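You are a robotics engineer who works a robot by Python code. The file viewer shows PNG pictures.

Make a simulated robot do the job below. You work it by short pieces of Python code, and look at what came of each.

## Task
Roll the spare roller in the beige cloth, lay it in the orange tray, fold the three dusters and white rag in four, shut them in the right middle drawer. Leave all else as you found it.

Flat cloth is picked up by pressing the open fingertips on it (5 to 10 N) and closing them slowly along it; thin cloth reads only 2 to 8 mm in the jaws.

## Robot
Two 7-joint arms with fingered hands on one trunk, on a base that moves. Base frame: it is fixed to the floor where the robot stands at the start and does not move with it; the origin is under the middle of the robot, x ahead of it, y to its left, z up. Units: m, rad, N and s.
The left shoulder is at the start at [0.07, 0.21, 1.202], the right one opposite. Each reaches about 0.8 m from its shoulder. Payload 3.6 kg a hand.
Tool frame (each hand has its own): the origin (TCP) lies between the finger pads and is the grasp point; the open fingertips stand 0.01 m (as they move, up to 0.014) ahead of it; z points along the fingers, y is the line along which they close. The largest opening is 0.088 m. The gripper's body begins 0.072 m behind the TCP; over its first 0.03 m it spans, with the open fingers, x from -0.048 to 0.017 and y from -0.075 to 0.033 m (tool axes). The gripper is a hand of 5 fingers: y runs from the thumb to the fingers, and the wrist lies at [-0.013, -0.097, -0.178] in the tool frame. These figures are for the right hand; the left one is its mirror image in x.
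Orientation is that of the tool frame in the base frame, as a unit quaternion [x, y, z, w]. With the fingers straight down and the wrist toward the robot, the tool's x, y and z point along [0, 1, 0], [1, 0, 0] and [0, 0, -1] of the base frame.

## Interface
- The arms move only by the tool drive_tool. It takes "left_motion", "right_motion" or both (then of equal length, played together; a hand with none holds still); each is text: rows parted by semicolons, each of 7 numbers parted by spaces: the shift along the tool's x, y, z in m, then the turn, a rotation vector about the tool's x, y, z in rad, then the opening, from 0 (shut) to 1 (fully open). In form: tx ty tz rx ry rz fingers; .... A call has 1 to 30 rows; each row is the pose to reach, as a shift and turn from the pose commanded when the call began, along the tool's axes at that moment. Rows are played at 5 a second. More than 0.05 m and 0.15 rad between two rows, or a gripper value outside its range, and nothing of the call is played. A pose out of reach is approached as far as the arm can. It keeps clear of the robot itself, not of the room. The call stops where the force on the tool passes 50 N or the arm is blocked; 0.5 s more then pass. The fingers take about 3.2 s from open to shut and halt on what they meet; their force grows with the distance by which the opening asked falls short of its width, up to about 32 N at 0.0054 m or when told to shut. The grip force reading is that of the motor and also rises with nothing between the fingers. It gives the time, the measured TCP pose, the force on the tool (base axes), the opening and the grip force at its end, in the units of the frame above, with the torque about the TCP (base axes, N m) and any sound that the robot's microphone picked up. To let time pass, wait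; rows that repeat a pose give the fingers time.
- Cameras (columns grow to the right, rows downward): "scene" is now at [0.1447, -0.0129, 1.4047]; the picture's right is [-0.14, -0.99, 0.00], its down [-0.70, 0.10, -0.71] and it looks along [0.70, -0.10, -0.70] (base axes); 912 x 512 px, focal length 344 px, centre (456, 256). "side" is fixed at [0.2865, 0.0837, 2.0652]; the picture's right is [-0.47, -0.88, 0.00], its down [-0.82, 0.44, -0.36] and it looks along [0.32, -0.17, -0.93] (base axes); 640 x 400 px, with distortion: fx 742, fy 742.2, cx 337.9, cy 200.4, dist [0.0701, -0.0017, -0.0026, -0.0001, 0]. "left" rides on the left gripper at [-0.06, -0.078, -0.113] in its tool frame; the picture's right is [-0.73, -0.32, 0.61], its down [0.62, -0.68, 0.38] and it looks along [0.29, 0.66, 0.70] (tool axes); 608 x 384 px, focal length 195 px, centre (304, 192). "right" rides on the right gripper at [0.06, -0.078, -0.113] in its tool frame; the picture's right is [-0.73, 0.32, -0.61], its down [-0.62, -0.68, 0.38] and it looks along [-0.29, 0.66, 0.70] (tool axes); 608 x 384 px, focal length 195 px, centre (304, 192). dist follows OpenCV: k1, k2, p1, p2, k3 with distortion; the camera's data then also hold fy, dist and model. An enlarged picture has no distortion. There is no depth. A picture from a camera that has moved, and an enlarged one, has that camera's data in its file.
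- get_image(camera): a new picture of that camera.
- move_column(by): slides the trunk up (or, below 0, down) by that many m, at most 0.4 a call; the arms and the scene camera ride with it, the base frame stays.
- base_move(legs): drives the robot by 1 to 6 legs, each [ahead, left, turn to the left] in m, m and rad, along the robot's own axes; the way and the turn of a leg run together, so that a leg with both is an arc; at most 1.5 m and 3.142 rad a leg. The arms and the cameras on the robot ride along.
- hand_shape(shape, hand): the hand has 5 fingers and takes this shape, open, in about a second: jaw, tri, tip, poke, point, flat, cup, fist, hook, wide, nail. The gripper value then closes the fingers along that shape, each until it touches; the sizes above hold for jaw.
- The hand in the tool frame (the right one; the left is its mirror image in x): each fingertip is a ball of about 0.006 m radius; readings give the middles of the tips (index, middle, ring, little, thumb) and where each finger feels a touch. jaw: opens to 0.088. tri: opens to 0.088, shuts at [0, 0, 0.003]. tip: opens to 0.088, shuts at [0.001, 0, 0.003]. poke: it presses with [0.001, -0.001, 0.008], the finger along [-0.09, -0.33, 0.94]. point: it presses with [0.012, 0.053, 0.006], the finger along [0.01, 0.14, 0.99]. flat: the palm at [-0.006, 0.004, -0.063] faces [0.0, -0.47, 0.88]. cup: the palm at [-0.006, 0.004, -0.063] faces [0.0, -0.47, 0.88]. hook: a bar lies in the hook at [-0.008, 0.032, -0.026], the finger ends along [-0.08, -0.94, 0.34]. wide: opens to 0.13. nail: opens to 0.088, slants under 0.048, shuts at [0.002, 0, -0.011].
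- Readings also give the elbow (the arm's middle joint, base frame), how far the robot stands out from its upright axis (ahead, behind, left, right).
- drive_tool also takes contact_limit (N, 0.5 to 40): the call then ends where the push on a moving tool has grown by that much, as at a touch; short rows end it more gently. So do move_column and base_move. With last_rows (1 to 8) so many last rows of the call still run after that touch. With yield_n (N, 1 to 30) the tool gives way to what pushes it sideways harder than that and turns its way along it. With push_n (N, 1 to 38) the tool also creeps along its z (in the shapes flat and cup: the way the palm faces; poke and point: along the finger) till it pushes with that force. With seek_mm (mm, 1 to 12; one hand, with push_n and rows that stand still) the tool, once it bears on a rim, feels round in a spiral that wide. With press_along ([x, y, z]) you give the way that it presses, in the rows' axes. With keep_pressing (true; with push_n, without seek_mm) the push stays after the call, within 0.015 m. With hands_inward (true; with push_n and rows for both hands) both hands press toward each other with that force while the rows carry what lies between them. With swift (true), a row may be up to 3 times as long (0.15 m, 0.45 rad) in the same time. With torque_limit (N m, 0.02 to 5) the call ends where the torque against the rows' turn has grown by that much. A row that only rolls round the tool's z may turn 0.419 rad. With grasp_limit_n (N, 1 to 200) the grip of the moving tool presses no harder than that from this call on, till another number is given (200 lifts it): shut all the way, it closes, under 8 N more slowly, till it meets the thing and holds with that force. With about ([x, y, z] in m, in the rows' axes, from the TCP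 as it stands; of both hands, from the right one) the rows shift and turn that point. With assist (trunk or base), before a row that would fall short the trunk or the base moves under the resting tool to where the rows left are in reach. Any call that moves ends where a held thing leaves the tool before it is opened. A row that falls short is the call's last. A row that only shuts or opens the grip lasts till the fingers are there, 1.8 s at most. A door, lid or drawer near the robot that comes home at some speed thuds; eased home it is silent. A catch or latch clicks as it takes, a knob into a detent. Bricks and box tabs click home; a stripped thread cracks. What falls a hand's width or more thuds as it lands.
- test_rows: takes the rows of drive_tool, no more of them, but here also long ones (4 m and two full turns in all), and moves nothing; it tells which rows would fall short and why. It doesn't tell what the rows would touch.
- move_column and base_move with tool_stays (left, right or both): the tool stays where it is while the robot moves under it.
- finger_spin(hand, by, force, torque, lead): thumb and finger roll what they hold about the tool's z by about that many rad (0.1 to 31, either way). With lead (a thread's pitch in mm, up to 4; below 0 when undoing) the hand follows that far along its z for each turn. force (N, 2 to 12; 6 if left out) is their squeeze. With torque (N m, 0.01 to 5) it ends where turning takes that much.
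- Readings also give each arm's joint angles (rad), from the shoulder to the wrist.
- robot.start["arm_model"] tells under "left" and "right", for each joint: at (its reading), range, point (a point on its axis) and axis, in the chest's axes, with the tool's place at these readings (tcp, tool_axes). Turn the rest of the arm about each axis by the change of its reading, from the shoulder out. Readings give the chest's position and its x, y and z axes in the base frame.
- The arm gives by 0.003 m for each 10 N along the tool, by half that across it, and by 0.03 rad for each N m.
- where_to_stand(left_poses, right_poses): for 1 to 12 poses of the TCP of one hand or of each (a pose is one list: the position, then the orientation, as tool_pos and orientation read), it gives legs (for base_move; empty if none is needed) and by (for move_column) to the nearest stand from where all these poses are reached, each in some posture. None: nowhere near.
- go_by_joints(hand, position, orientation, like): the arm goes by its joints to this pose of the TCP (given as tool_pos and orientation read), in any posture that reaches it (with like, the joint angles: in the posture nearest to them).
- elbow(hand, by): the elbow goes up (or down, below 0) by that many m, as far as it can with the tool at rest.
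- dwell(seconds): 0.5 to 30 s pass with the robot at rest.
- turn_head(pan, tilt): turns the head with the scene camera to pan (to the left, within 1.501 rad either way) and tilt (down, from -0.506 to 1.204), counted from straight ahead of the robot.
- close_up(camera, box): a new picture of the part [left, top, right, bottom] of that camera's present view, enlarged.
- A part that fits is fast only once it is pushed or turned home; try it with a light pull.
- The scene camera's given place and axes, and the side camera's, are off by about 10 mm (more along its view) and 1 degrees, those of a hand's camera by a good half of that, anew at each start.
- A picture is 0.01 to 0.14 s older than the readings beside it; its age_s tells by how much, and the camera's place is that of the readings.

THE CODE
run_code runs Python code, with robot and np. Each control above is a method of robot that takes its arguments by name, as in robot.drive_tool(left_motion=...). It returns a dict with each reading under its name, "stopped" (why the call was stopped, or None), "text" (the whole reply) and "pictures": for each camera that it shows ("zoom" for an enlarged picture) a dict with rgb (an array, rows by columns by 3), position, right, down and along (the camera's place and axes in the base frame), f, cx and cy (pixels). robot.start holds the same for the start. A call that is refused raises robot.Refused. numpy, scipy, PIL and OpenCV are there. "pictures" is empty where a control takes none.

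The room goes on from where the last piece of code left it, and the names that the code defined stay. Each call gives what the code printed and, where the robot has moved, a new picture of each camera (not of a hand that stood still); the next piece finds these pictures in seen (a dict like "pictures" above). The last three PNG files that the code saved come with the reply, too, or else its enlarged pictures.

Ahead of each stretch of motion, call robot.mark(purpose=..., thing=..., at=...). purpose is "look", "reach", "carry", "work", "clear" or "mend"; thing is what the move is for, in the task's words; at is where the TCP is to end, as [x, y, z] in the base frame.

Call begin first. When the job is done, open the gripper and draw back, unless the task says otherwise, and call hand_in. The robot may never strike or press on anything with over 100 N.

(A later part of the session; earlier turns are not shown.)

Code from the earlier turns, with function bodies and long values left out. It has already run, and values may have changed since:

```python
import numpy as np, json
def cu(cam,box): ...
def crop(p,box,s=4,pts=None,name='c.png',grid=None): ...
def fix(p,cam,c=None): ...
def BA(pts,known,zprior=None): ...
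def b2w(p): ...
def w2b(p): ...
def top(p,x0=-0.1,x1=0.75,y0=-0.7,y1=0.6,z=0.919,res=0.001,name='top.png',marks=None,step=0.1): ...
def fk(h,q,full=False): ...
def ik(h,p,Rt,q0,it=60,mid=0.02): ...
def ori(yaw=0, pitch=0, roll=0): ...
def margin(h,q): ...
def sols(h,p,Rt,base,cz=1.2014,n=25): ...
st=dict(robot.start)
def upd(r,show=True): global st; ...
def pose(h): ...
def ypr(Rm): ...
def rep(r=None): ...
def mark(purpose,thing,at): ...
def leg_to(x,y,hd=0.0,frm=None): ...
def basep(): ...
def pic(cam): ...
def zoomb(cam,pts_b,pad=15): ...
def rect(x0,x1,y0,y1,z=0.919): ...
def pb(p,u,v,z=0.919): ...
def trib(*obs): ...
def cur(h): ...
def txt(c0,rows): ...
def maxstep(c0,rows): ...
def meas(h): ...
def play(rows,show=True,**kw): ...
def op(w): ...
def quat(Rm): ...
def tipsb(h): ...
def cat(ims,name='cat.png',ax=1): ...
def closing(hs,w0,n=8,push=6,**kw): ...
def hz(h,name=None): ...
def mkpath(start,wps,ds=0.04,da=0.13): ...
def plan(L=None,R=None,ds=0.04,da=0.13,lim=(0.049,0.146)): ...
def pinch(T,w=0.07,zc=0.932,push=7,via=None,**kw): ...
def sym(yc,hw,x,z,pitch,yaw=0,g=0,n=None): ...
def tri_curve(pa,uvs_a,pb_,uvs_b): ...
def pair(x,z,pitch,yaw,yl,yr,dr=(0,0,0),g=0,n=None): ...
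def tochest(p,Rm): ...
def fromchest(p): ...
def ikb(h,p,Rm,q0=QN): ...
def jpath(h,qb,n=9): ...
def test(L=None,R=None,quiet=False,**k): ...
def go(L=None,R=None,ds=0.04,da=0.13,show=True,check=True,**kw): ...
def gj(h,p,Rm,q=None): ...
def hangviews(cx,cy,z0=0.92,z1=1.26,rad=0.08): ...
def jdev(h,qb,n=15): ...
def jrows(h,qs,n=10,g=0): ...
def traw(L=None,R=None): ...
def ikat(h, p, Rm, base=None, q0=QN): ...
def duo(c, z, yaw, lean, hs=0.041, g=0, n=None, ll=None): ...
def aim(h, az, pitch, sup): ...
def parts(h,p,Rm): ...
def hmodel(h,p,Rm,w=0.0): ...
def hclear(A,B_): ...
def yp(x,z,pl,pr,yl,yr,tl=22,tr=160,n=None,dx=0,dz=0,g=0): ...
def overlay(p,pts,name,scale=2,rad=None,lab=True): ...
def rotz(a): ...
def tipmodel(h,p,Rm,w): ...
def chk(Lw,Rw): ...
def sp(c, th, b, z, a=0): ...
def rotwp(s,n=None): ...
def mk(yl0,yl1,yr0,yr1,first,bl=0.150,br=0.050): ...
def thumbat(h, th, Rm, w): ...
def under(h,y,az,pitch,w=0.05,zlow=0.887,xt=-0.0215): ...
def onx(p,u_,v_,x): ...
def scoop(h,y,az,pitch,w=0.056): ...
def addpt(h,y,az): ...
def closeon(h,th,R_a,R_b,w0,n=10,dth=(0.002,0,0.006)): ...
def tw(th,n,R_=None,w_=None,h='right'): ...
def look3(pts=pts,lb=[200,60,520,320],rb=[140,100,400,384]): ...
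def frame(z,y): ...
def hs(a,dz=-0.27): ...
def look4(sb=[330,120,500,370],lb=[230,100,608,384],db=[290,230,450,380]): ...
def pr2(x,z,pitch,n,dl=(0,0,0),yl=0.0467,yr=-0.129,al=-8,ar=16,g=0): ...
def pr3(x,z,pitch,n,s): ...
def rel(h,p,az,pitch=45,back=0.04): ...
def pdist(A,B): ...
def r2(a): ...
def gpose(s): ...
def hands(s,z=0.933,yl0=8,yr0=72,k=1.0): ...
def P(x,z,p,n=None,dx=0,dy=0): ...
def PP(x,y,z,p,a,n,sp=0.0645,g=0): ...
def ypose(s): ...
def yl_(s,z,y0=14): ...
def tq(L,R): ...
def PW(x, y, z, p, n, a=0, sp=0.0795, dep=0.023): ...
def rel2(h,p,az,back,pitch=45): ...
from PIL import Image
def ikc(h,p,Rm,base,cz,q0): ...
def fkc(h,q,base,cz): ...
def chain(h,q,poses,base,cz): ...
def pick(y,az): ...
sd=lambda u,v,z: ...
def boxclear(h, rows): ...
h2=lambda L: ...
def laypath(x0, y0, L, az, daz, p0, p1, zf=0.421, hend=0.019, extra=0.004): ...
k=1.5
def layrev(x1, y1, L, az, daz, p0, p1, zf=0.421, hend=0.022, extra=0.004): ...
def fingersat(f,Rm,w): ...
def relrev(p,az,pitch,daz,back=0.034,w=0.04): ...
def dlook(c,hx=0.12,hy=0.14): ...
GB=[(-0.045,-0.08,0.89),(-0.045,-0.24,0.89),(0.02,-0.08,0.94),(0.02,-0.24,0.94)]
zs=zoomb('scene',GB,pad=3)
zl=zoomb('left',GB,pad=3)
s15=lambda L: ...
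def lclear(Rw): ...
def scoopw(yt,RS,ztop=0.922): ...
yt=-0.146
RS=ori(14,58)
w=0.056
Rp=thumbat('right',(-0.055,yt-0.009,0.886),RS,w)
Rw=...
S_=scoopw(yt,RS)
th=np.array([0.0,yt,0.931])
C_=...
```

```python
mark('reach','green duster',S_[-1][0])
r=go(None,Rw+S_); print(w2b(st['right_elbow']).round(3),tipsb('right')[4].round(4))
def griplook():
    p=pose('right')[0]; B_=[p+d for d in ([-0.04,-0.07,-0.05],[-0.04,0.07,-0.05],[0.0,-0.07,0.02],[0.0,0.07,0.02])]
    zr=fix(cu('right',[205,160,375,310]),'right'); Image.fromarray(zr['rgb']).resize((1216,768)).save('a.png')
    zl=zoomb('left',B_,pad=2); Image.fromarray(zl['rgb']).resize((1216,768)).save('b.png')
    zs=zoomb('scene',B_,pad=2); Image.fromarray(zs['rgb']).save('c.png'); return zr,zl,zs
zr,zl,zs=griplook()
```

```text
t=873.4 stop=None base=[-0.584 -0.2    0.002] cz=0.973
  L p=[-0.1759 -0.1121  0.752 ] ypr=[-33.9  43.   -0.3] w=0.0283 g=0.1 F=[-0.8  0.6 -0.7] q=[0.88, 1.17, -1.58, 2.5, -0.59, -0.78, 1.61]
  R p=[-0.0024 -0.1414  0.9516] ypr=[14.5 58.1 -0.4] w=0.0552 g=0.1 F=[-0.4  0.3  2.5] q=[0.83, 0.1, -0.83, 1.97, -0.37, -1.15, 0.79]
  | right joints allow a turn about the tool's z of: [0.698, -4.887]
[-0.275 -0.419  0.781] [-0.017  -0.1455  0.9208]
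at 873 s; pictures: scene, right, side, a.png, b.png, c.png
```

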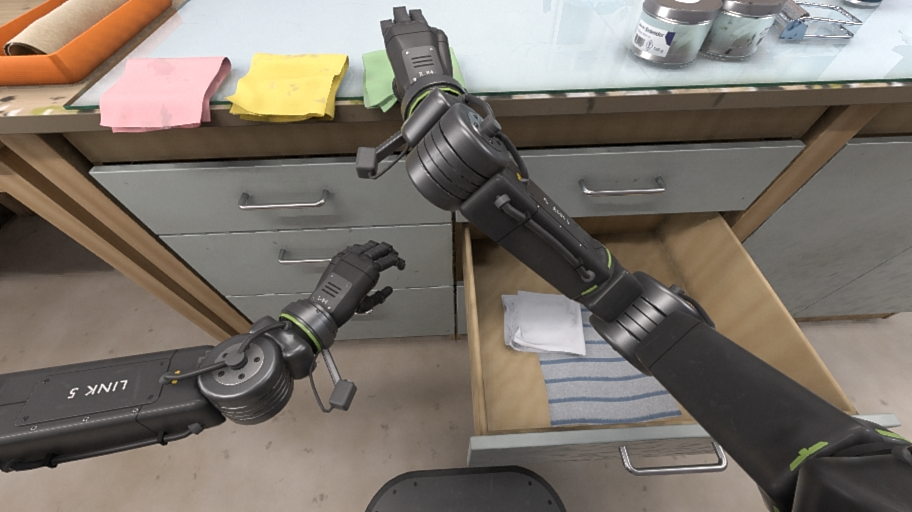

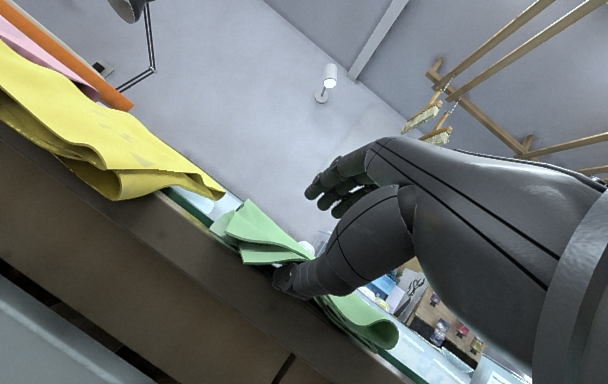

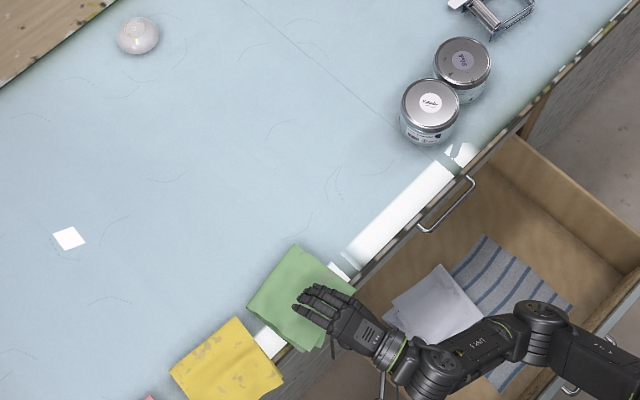

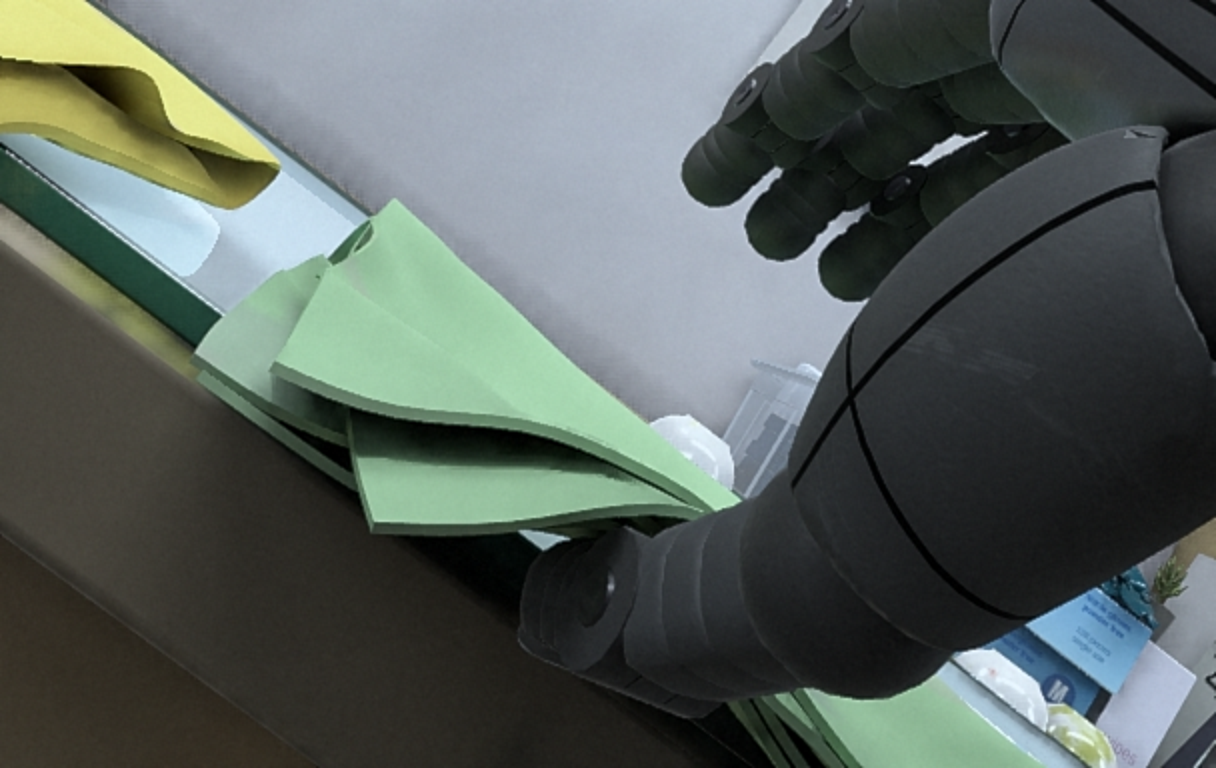

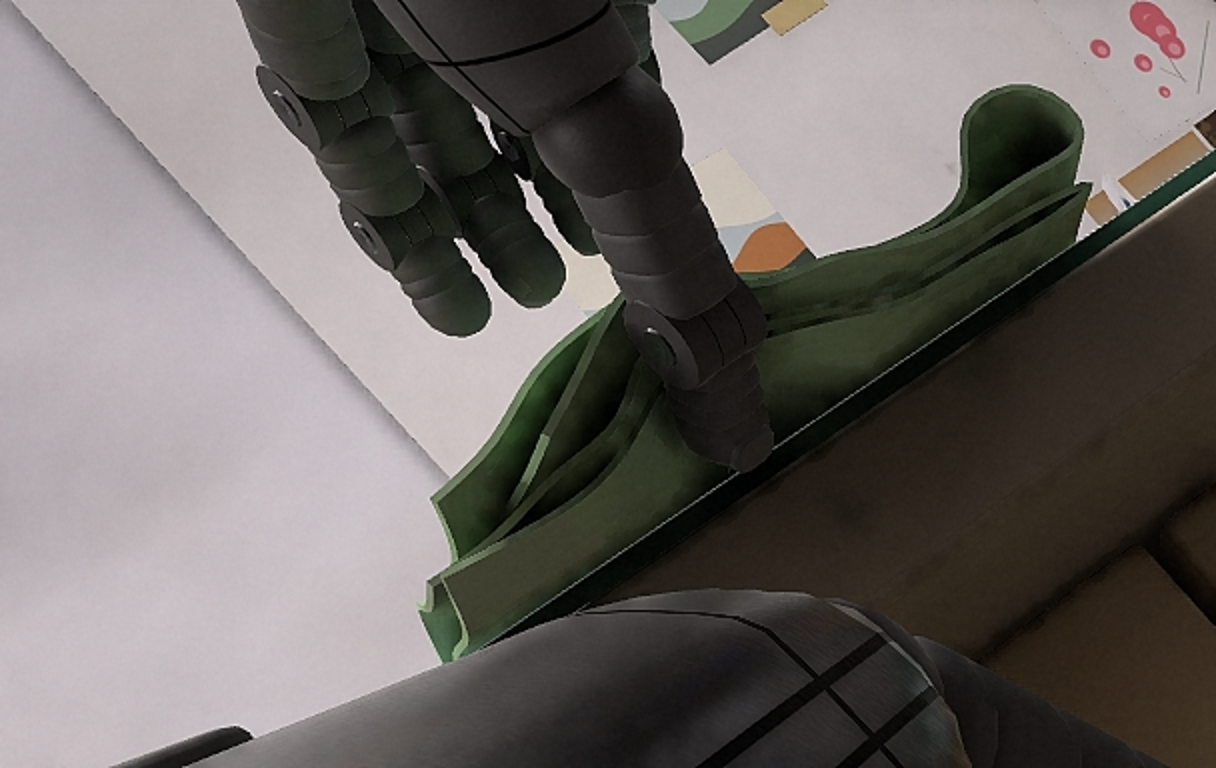

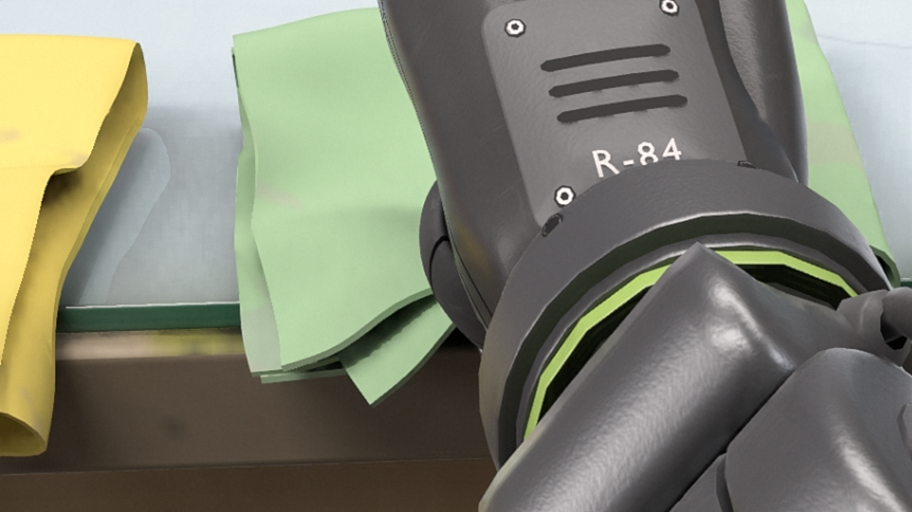

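```python
def deepclose(yt,RS,RE,xd=0.0):
    th=np.array([xd,yt+0.002,0.9315])
    Rw=[(thumbat('right',(-0.0145,yt,0.9295),RS,0.055),RS,op(0.056),1),(thumbat('right',th,RS,0.055),RS,op(0.056),3)]
    Rw+=[w_+(1,) for w_ in closeon('right',th,RS,RE,0.055,n=10,dth=(0.001,0,0.005))]
    Rw.append(Rw[-1][:3]+(2,)); return Rw
Rw=deepclose(yt,RS,ori(13,43))
mark('reach','green duster',Rw[-1][0])
r=go(None,Rw,grasp_limit_n=14); print(tipsb('right').round(4))
zr,zl,zs=griplook()
```

```text
t=877.1 stop=None base=[-0.584 -0.2    0.002] cz=0.973
  L p=[-0.1759 -0.1122  0.752 ] ypr=[-33.9  43.   -0.3] w=0.0283 g=0.0 F=[-1.   0.4 -0.8] q=[0.88, 1.17, -1.58, 2.5, -0.59, -0.78, 1.61]
  R p=[ 0.0042 -0.1435  0.9426] ypr=[13.  43.   0.1] w=0.0000 g=13.7 F=[-0.5  0.8  2.3] q=[0.94, 0.04, -0.78, 1.9, -0.12, -1.39, 0.69]
  | left_mean force: [-1.07, 0.01, -0.68] | right_mean force: [-0.64, 0.51, 2.5] | right joints allow a turn about the tool's z of: [0.0, -3.491]
[[ 0.0052 -0.1358  0.9412]
 [ 0.0116 -0.1518  0.9414]
 [ 0.0093 -0.1657  0.9412]
 [ 0.0055 -0.1799  0.9502]
 [ 0.     -0.1443  0.9331]]
at 878 s; pictures: scene, right, side, a.png, b.png, c.png
```

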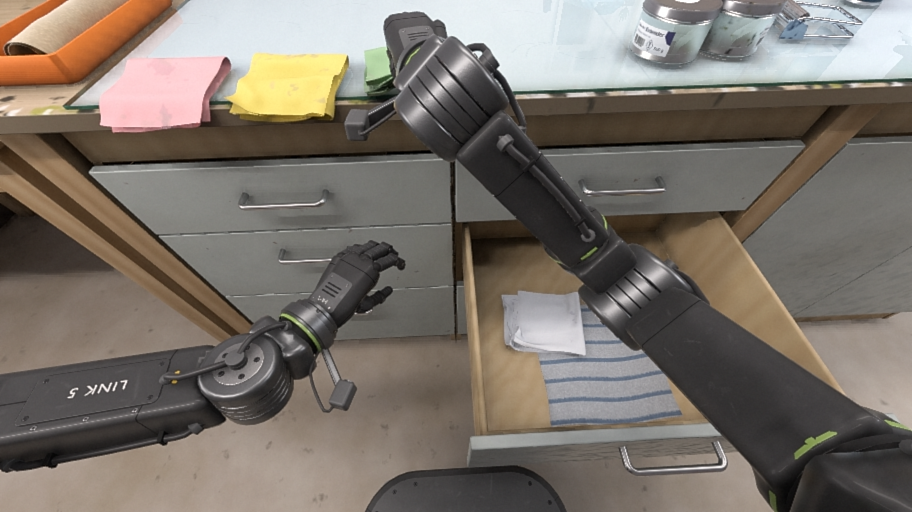

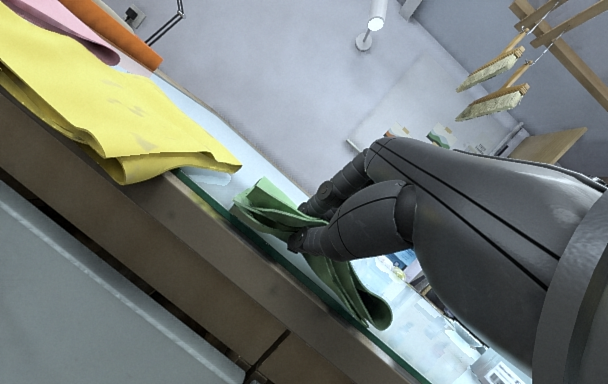

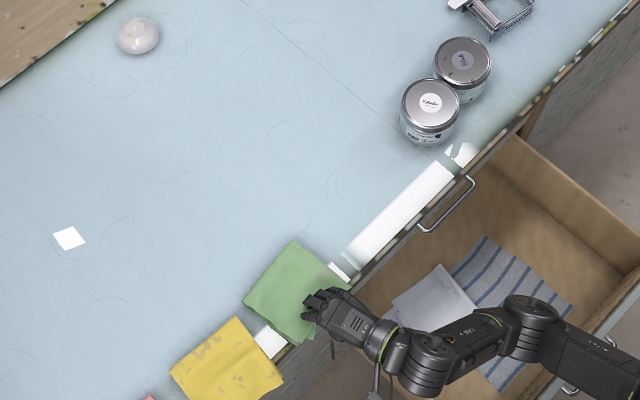

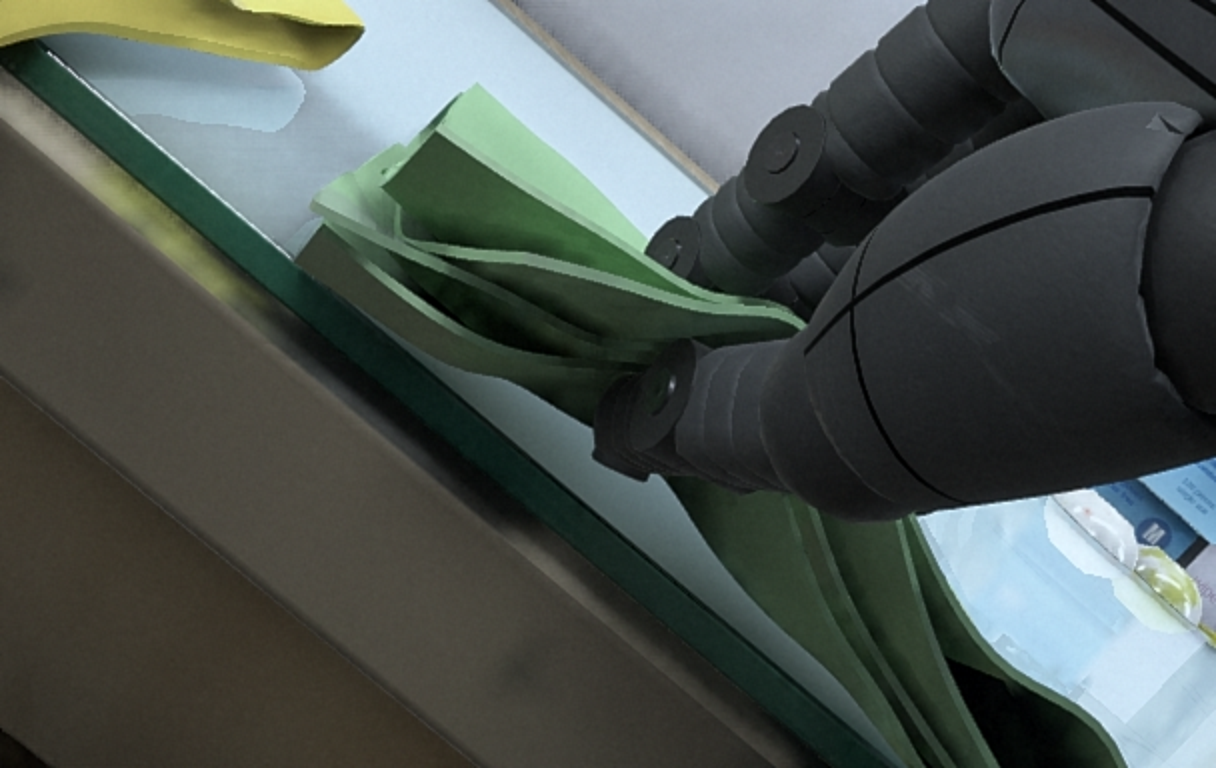

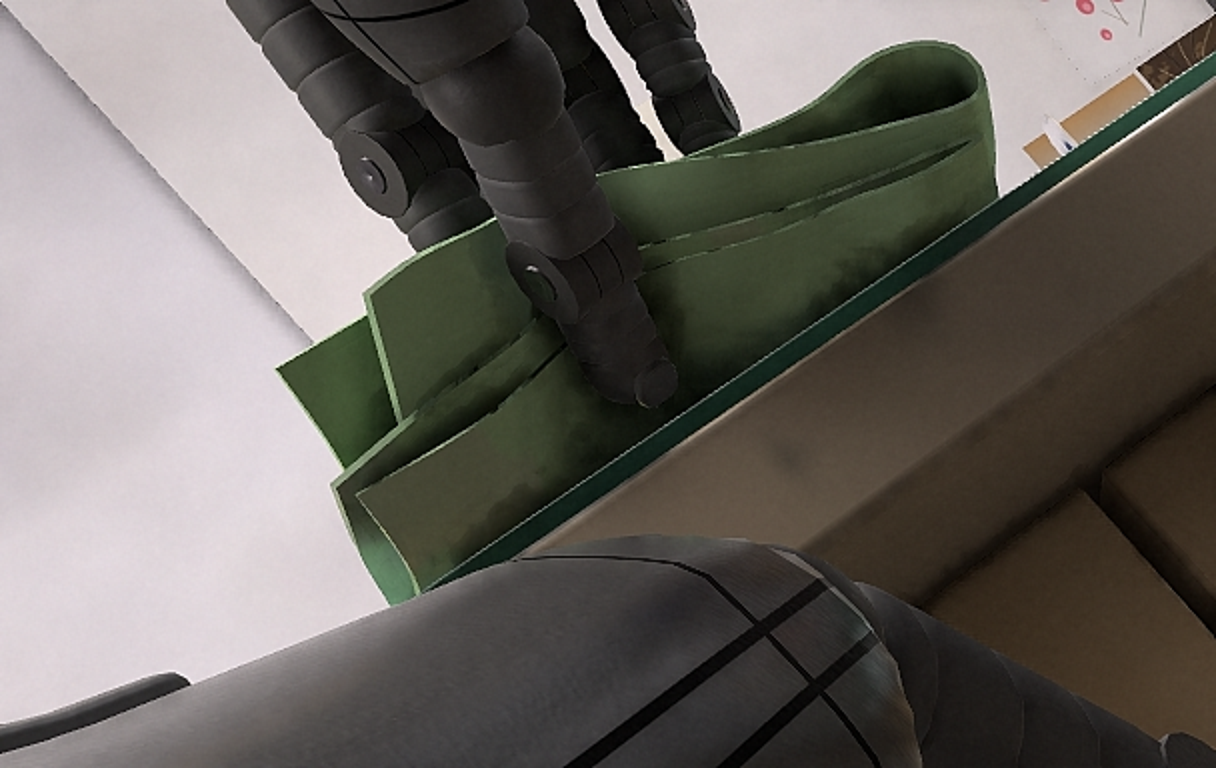

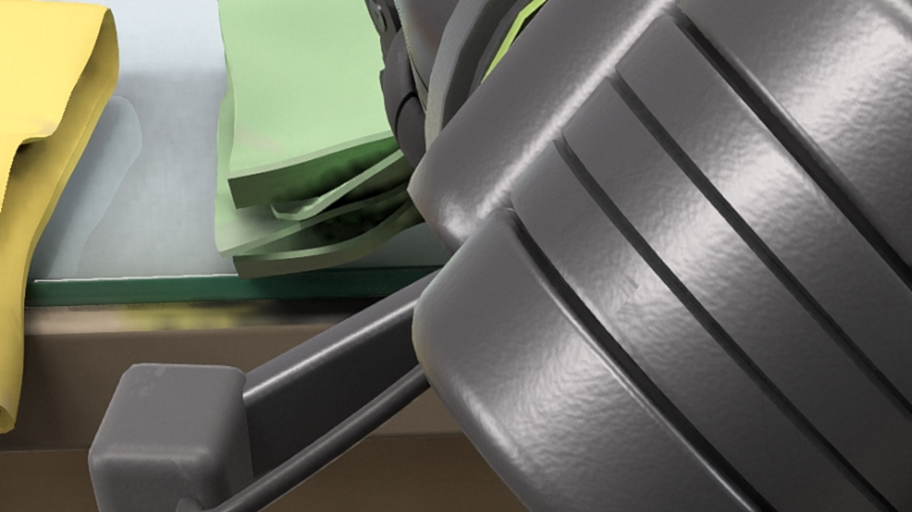

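```python
pR,RR=pose('right')
UP=[(pR+[0.0,-0.002,0.03],ori(14,47),0,2),(np.array([0.0,-0.152,1.018]),ori(18,52),0,3)]
CA=[(np.array([-0.04,-0.19,1.035]),ori(26,50),0,2),(np.array([-0.10,-0.30,1.0]),ori(42,42),0,4),(np.array([-0.125,-0.45,0.88]),ori(62,24),0,5),(np.array([-0.122,-0.60,0.72]),ori(80,0),0,5)]
P_=layrev(-0.108,-0.578,0.108,86,88,-16,-29,zf=0.423)
P_[0]=(P_[0][0]+[0,-0.002,0.008],)+P_[0][1:3]+(4,)
print(test(None,UP+CA),test(None,UP+CA+P_+relrev(P_[-1][0],86,-29,88)),lclear(UP+CA),min(boxclear('right',plan(None,UP+CA+P_)['right'][6:])))
```

```text
22 rows: every row is in reach
46 rows: every row is in reach
True True 0.133 (0.044, 5)
at 878 s; pictures: scene, side
```

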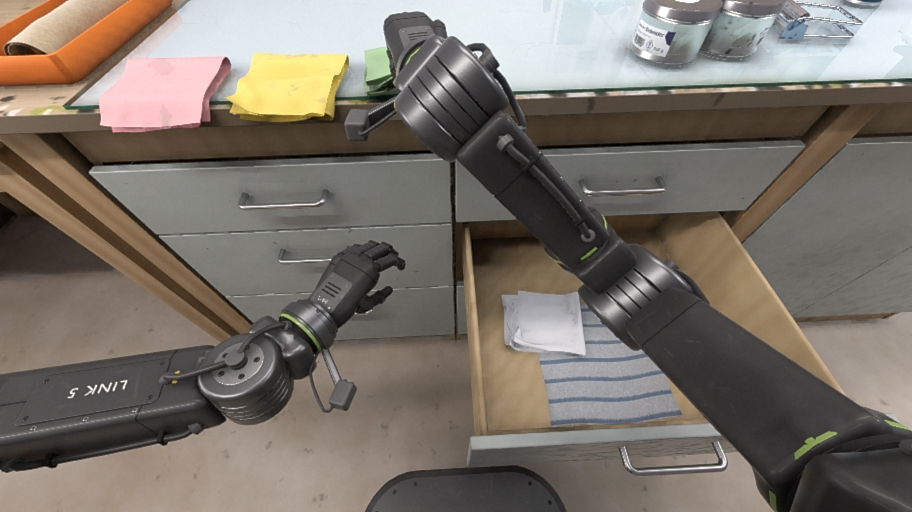

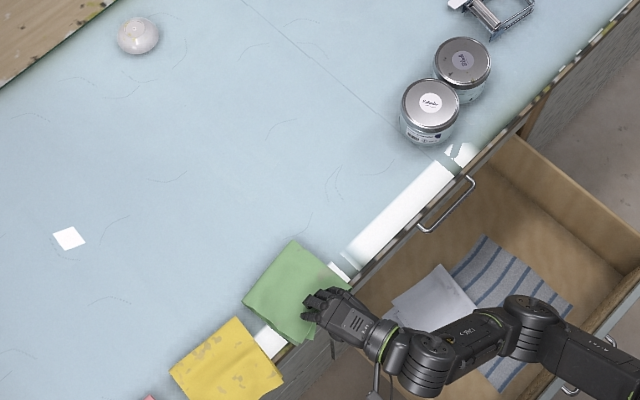

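```python
mark('carry','green duster',P_[-1][0])
r=go(None,[UP[0],(np.array([0.0,-0.152,1.005]),ori(17,51),0,3)])
zr=fix(cu('right',[170,150,420,384]),'right'); Image.fromarray(zr['rgb']).resize((1216,768)).save('a.png')
zl=zoomb('left',[(-0.03,-0.07,0.92),(-0.03,-0.24,0.92),(-0.03,-0.07,1.03),(-0.03,-0.24,1.03)],pad=5); Image.fromarray(zl['rgb']).resize((1216,768)).save('b.png')
```

```text
t=879.2 stop=None base=[-0.584 -0.2    0.002] cz=0.974
  L p=[-0.1758 -0.1122  0.7521] ypr=[-33.9  43.   -0.3] w=0.0283 g=0.1 F=[-1.3  0.5 -0.3] q=[0.88, 1.17, -1.58, 2.5, -0.59, -0.78, 1.62]
  R p=[-0.0003 -0.1521  1.0049] ypr=[16.8 50.7 -0.2] w=0.0000 g=13.8 F=[-0.7  0.4  2.1] q=[1.03, 0.1, -0.75, 1.96, -0.05, -1.33, 0.68]
  | right joints allow a turn about the tool's z of: [0.175, -4.014]
at 879 s; pictures: scene, right, side, a.png, b.png
```

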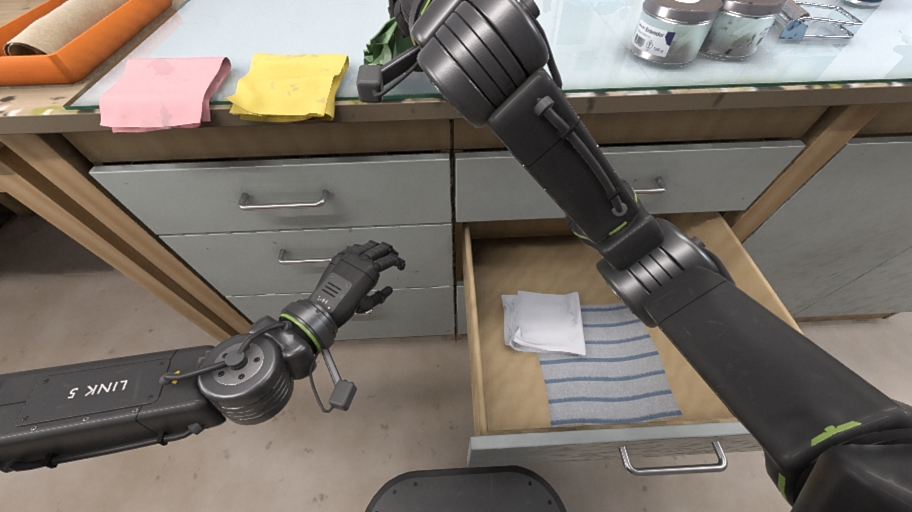

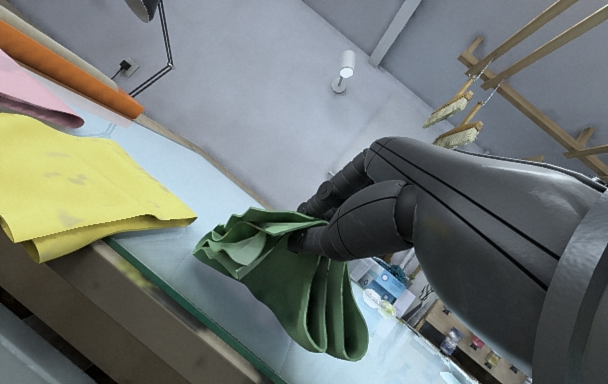

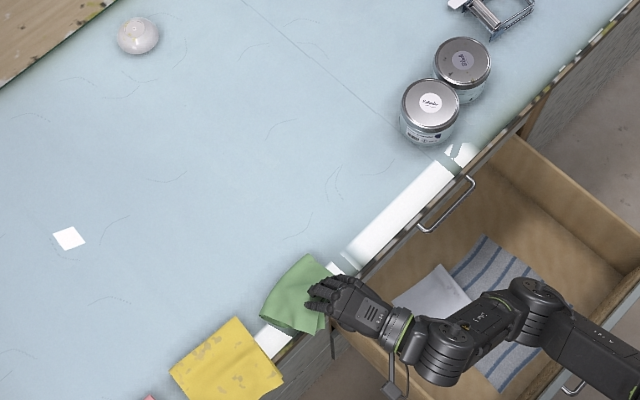

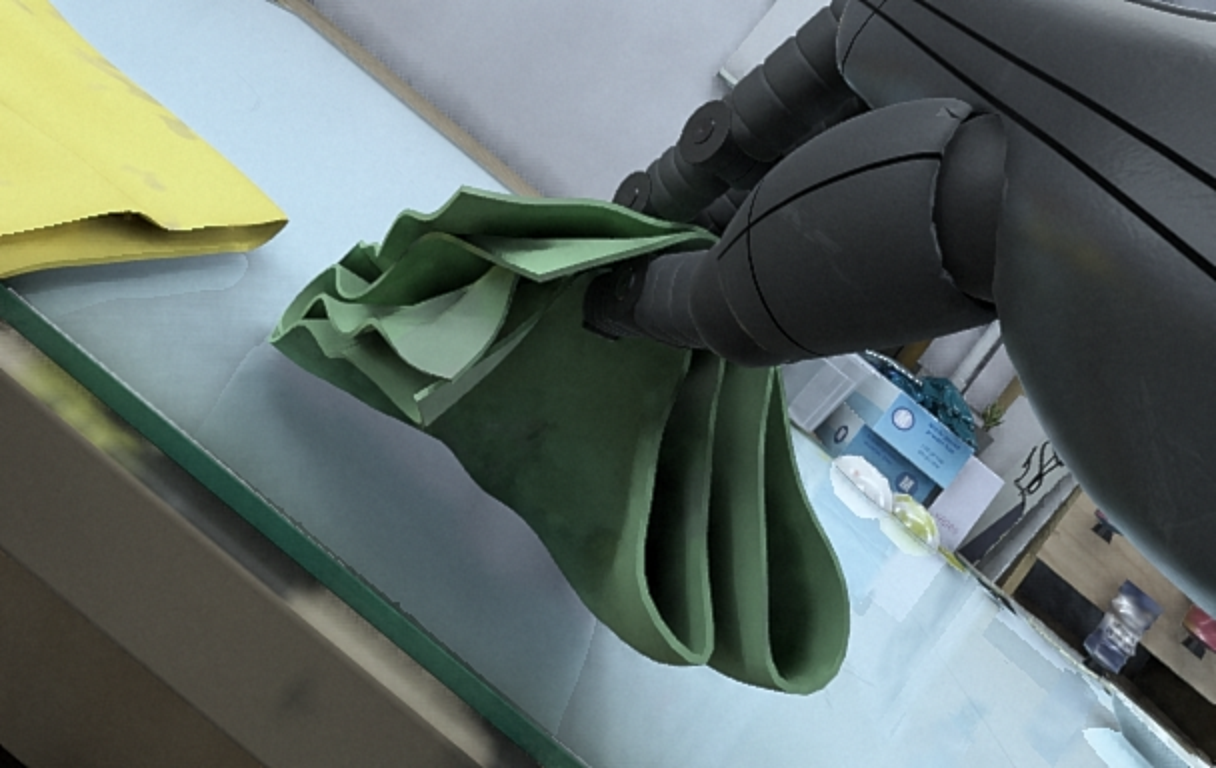

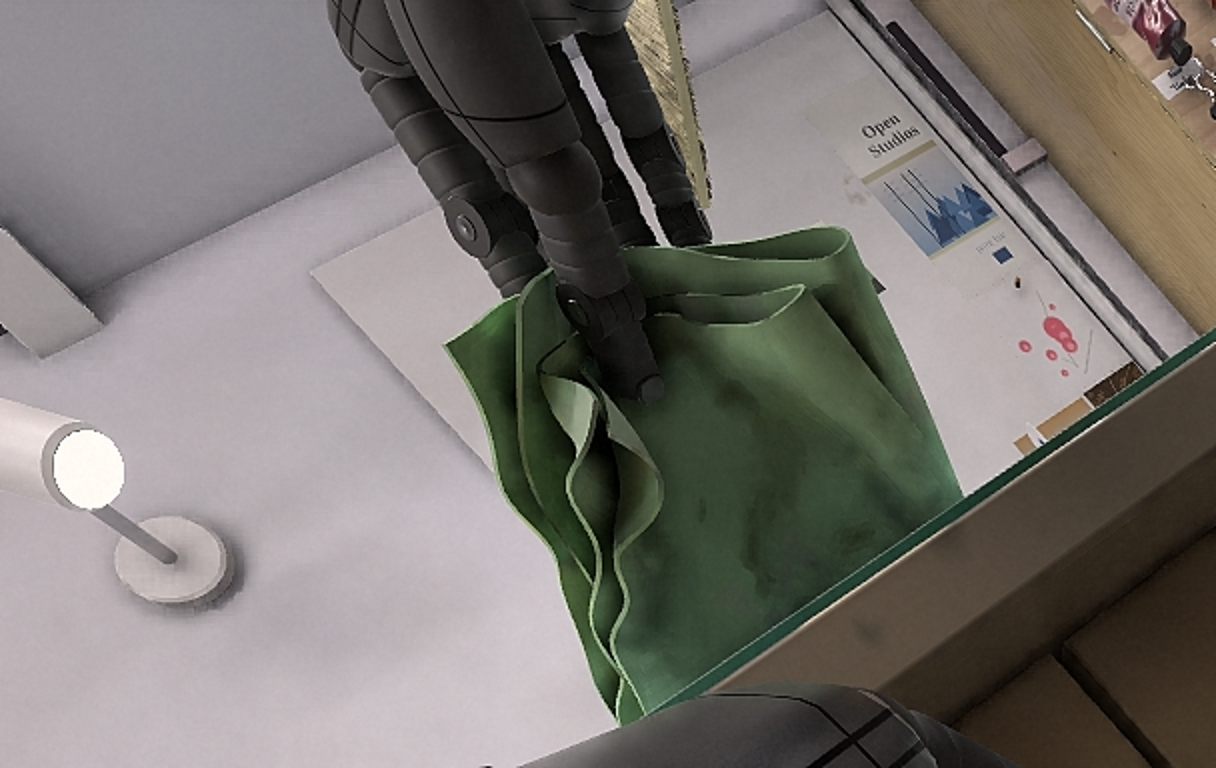

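```python
CA=[(np.array([-0.02,-0.165,1.032]),ori(22,51),0,2),(np.array([-0.085,-0.27,1.015]),ori(38,44),0,4),(np.array([-0.125,-0.45,0.88]),ori(62,24),0,6),(np.array([-0.12,-0.62,0.68]),ori(82,-4),0,6)]
mark('carry','green duster',P_[-1][0])
r=go(None,CA)
def hanglook():
    pR=pose('right')[0]; HBX=[pR+d for d in ([-0.10,-0.06,0.03],[0.10,-0.06,0.03],[-0.10,0.06,-0.15],[0.10,0.06,-0.15],[0.10,-0.06,-0.15],[-0.10,0.06,0.03])]
    zs=zoomb('scene',HBX,pad=5); Image.fromarray(zs['rgb']).save('a.png')
    zl=zoomb('left',HBX,pad=5); zr=fix(cu('right',[150,150,420,384]),'right'); Image.fromarray(np.hstack([zl['rgb'],zr['rgb']])).resize((1824,576)).save('b.png')
    print(w2b(st['right_elbow']).round(3)); return zs,zl,zr
zs,zl,zr=hanglook()
```

```text
t=884.4 stop=None base=[-0.584 -0.201  0.002] cz=0.974
  L p=[-0.1759 -0.1133  0.7521] ypr=[-34.   42.9  -0.1] w=0.0283 g=0.1 F=[-1.4  0.4 -0.5] q=[0.88, 1.17, -1.58, 2.5, -0.59, -0.78, 1.62]
  R p=[-0.1177 -0.619   0.6778] ypr=[82.  -3.6 -0.1] w=0.0000 g=14.2 F=[-1.3 -0.8  0.2] q=[0.9, 1.24, -1.02, 1.34, 1.98, -1.34, -1.49]
  | right joints allow a turn about the tool's z of: [2.269, -0.175]
[-0.408 -0.692  0.908]
at 884 s; pictures: scene, right, side, a.png, b.png
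```

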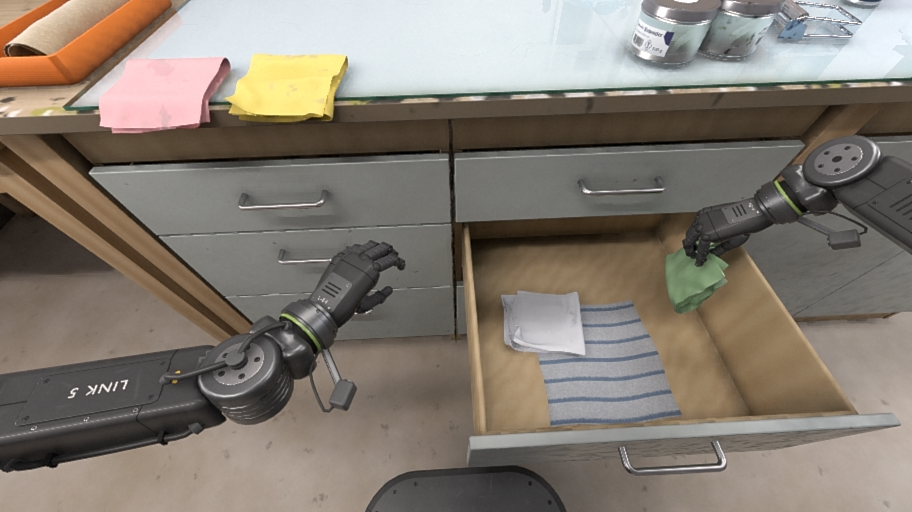

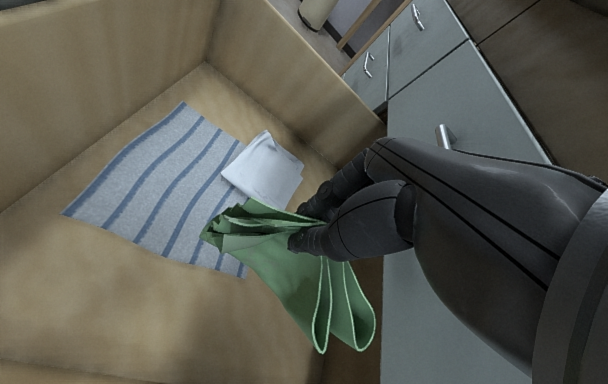

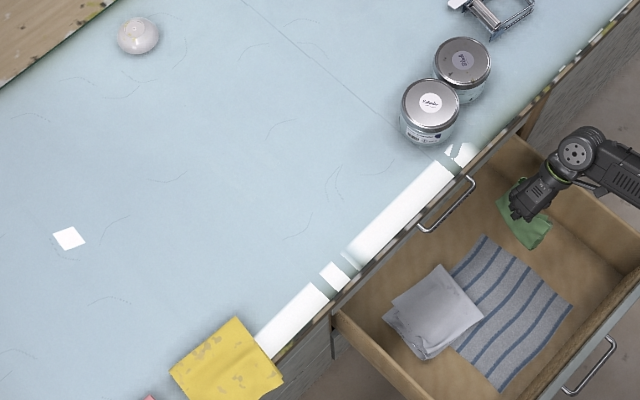

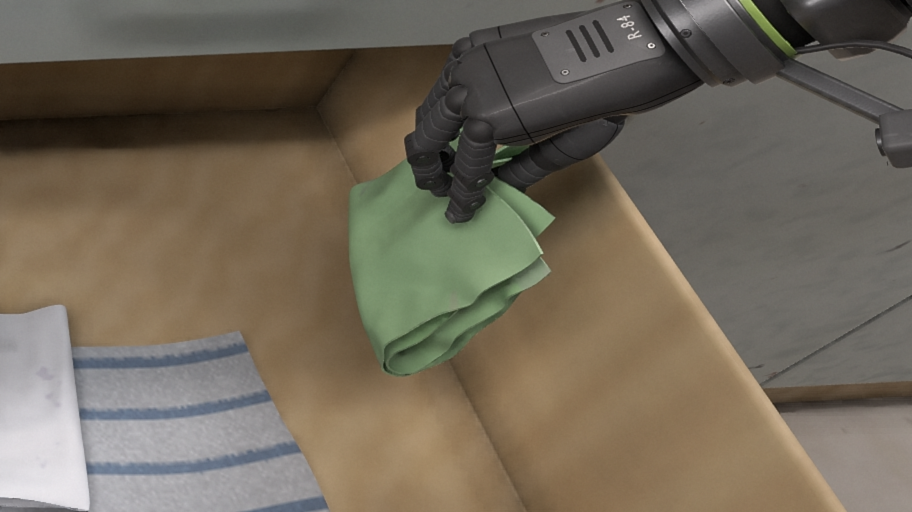

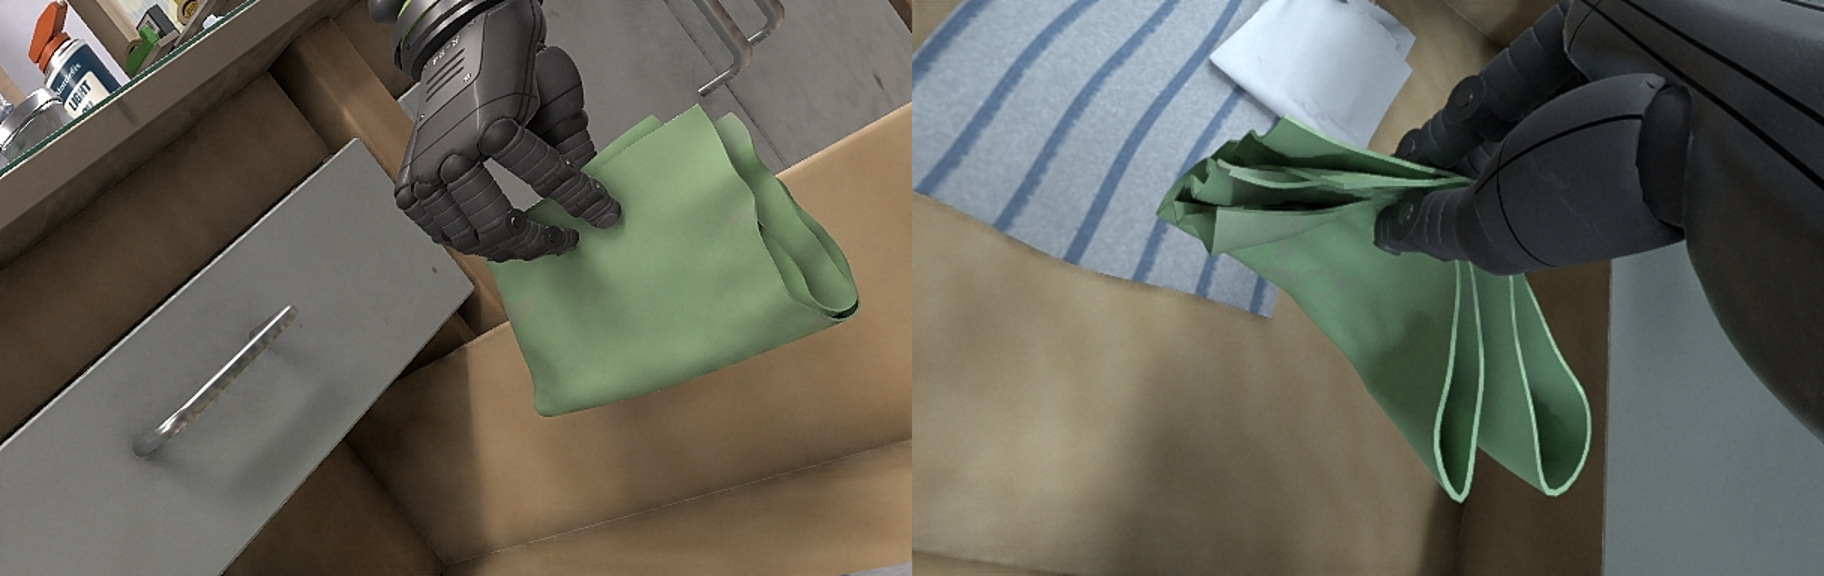

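```python
cA=trib((zl,852/k,316/k),(zs,395,374)); cB=trib((zl,542/k,416/k),(zs,352,190)); print(cA,cB)
pR,RR=pose('right'); Lh=pR[2]-(cA[0][2]+cB[0][2])/2; print(Lh)
assert 0.085<Lh<0.12
P_=layrev(-0.110,-0.578,Lh+0.003,86,88,-16,-29,zf=0.423)
P_[0]=(P_[0][0]+[0,-0.002,0.008],)+P_[0][1:3]+(6,)
print(min(boxclear('right',plan(None,P_)['right'])))
r=go(None,P_)
zs,zd,zr=dlook((-0.11,-0.62)); print(w2b(st['right_elbow']).round(3))
```

```text
(array([-0.1649, -0.6197,  0.5713]), [0.0005, 0.0005]) (array([-0.0376, -0.6471,  0.5742]), [0.0001, 0.0001])
0.10508140859425119
(0.046, 5)
t=888.3 stop=None base=[-0.584 -0.201  0.002] cz=0.973
  L p=[-0.1759 -0.113   0.7521] ypr=[-34.   42.9  -0.1] w=0.0283 g=0.1 F=[-1.   0.7 -0.6] q=[0.88, 1.17, -1.58, 2.5, -0.59, -0.78, 1.61]
  R p=[-0.11   -0.579   0.4451] ypr=[ 85.8 -28.9   0. ] w=0.0000 g=13.4 F=[-0.3 -2.5 -0.3] q=[0.79, 0.78, -1.33, 0.98, 1.44, -0.97, -1.36]
  | right joints allow a turn about the tool's z of: [3.316, -0.524]
[-0.34  -0.606  0.811]
at 888 s; pictures: scene, right, side, a.png, b.png, c.png
```

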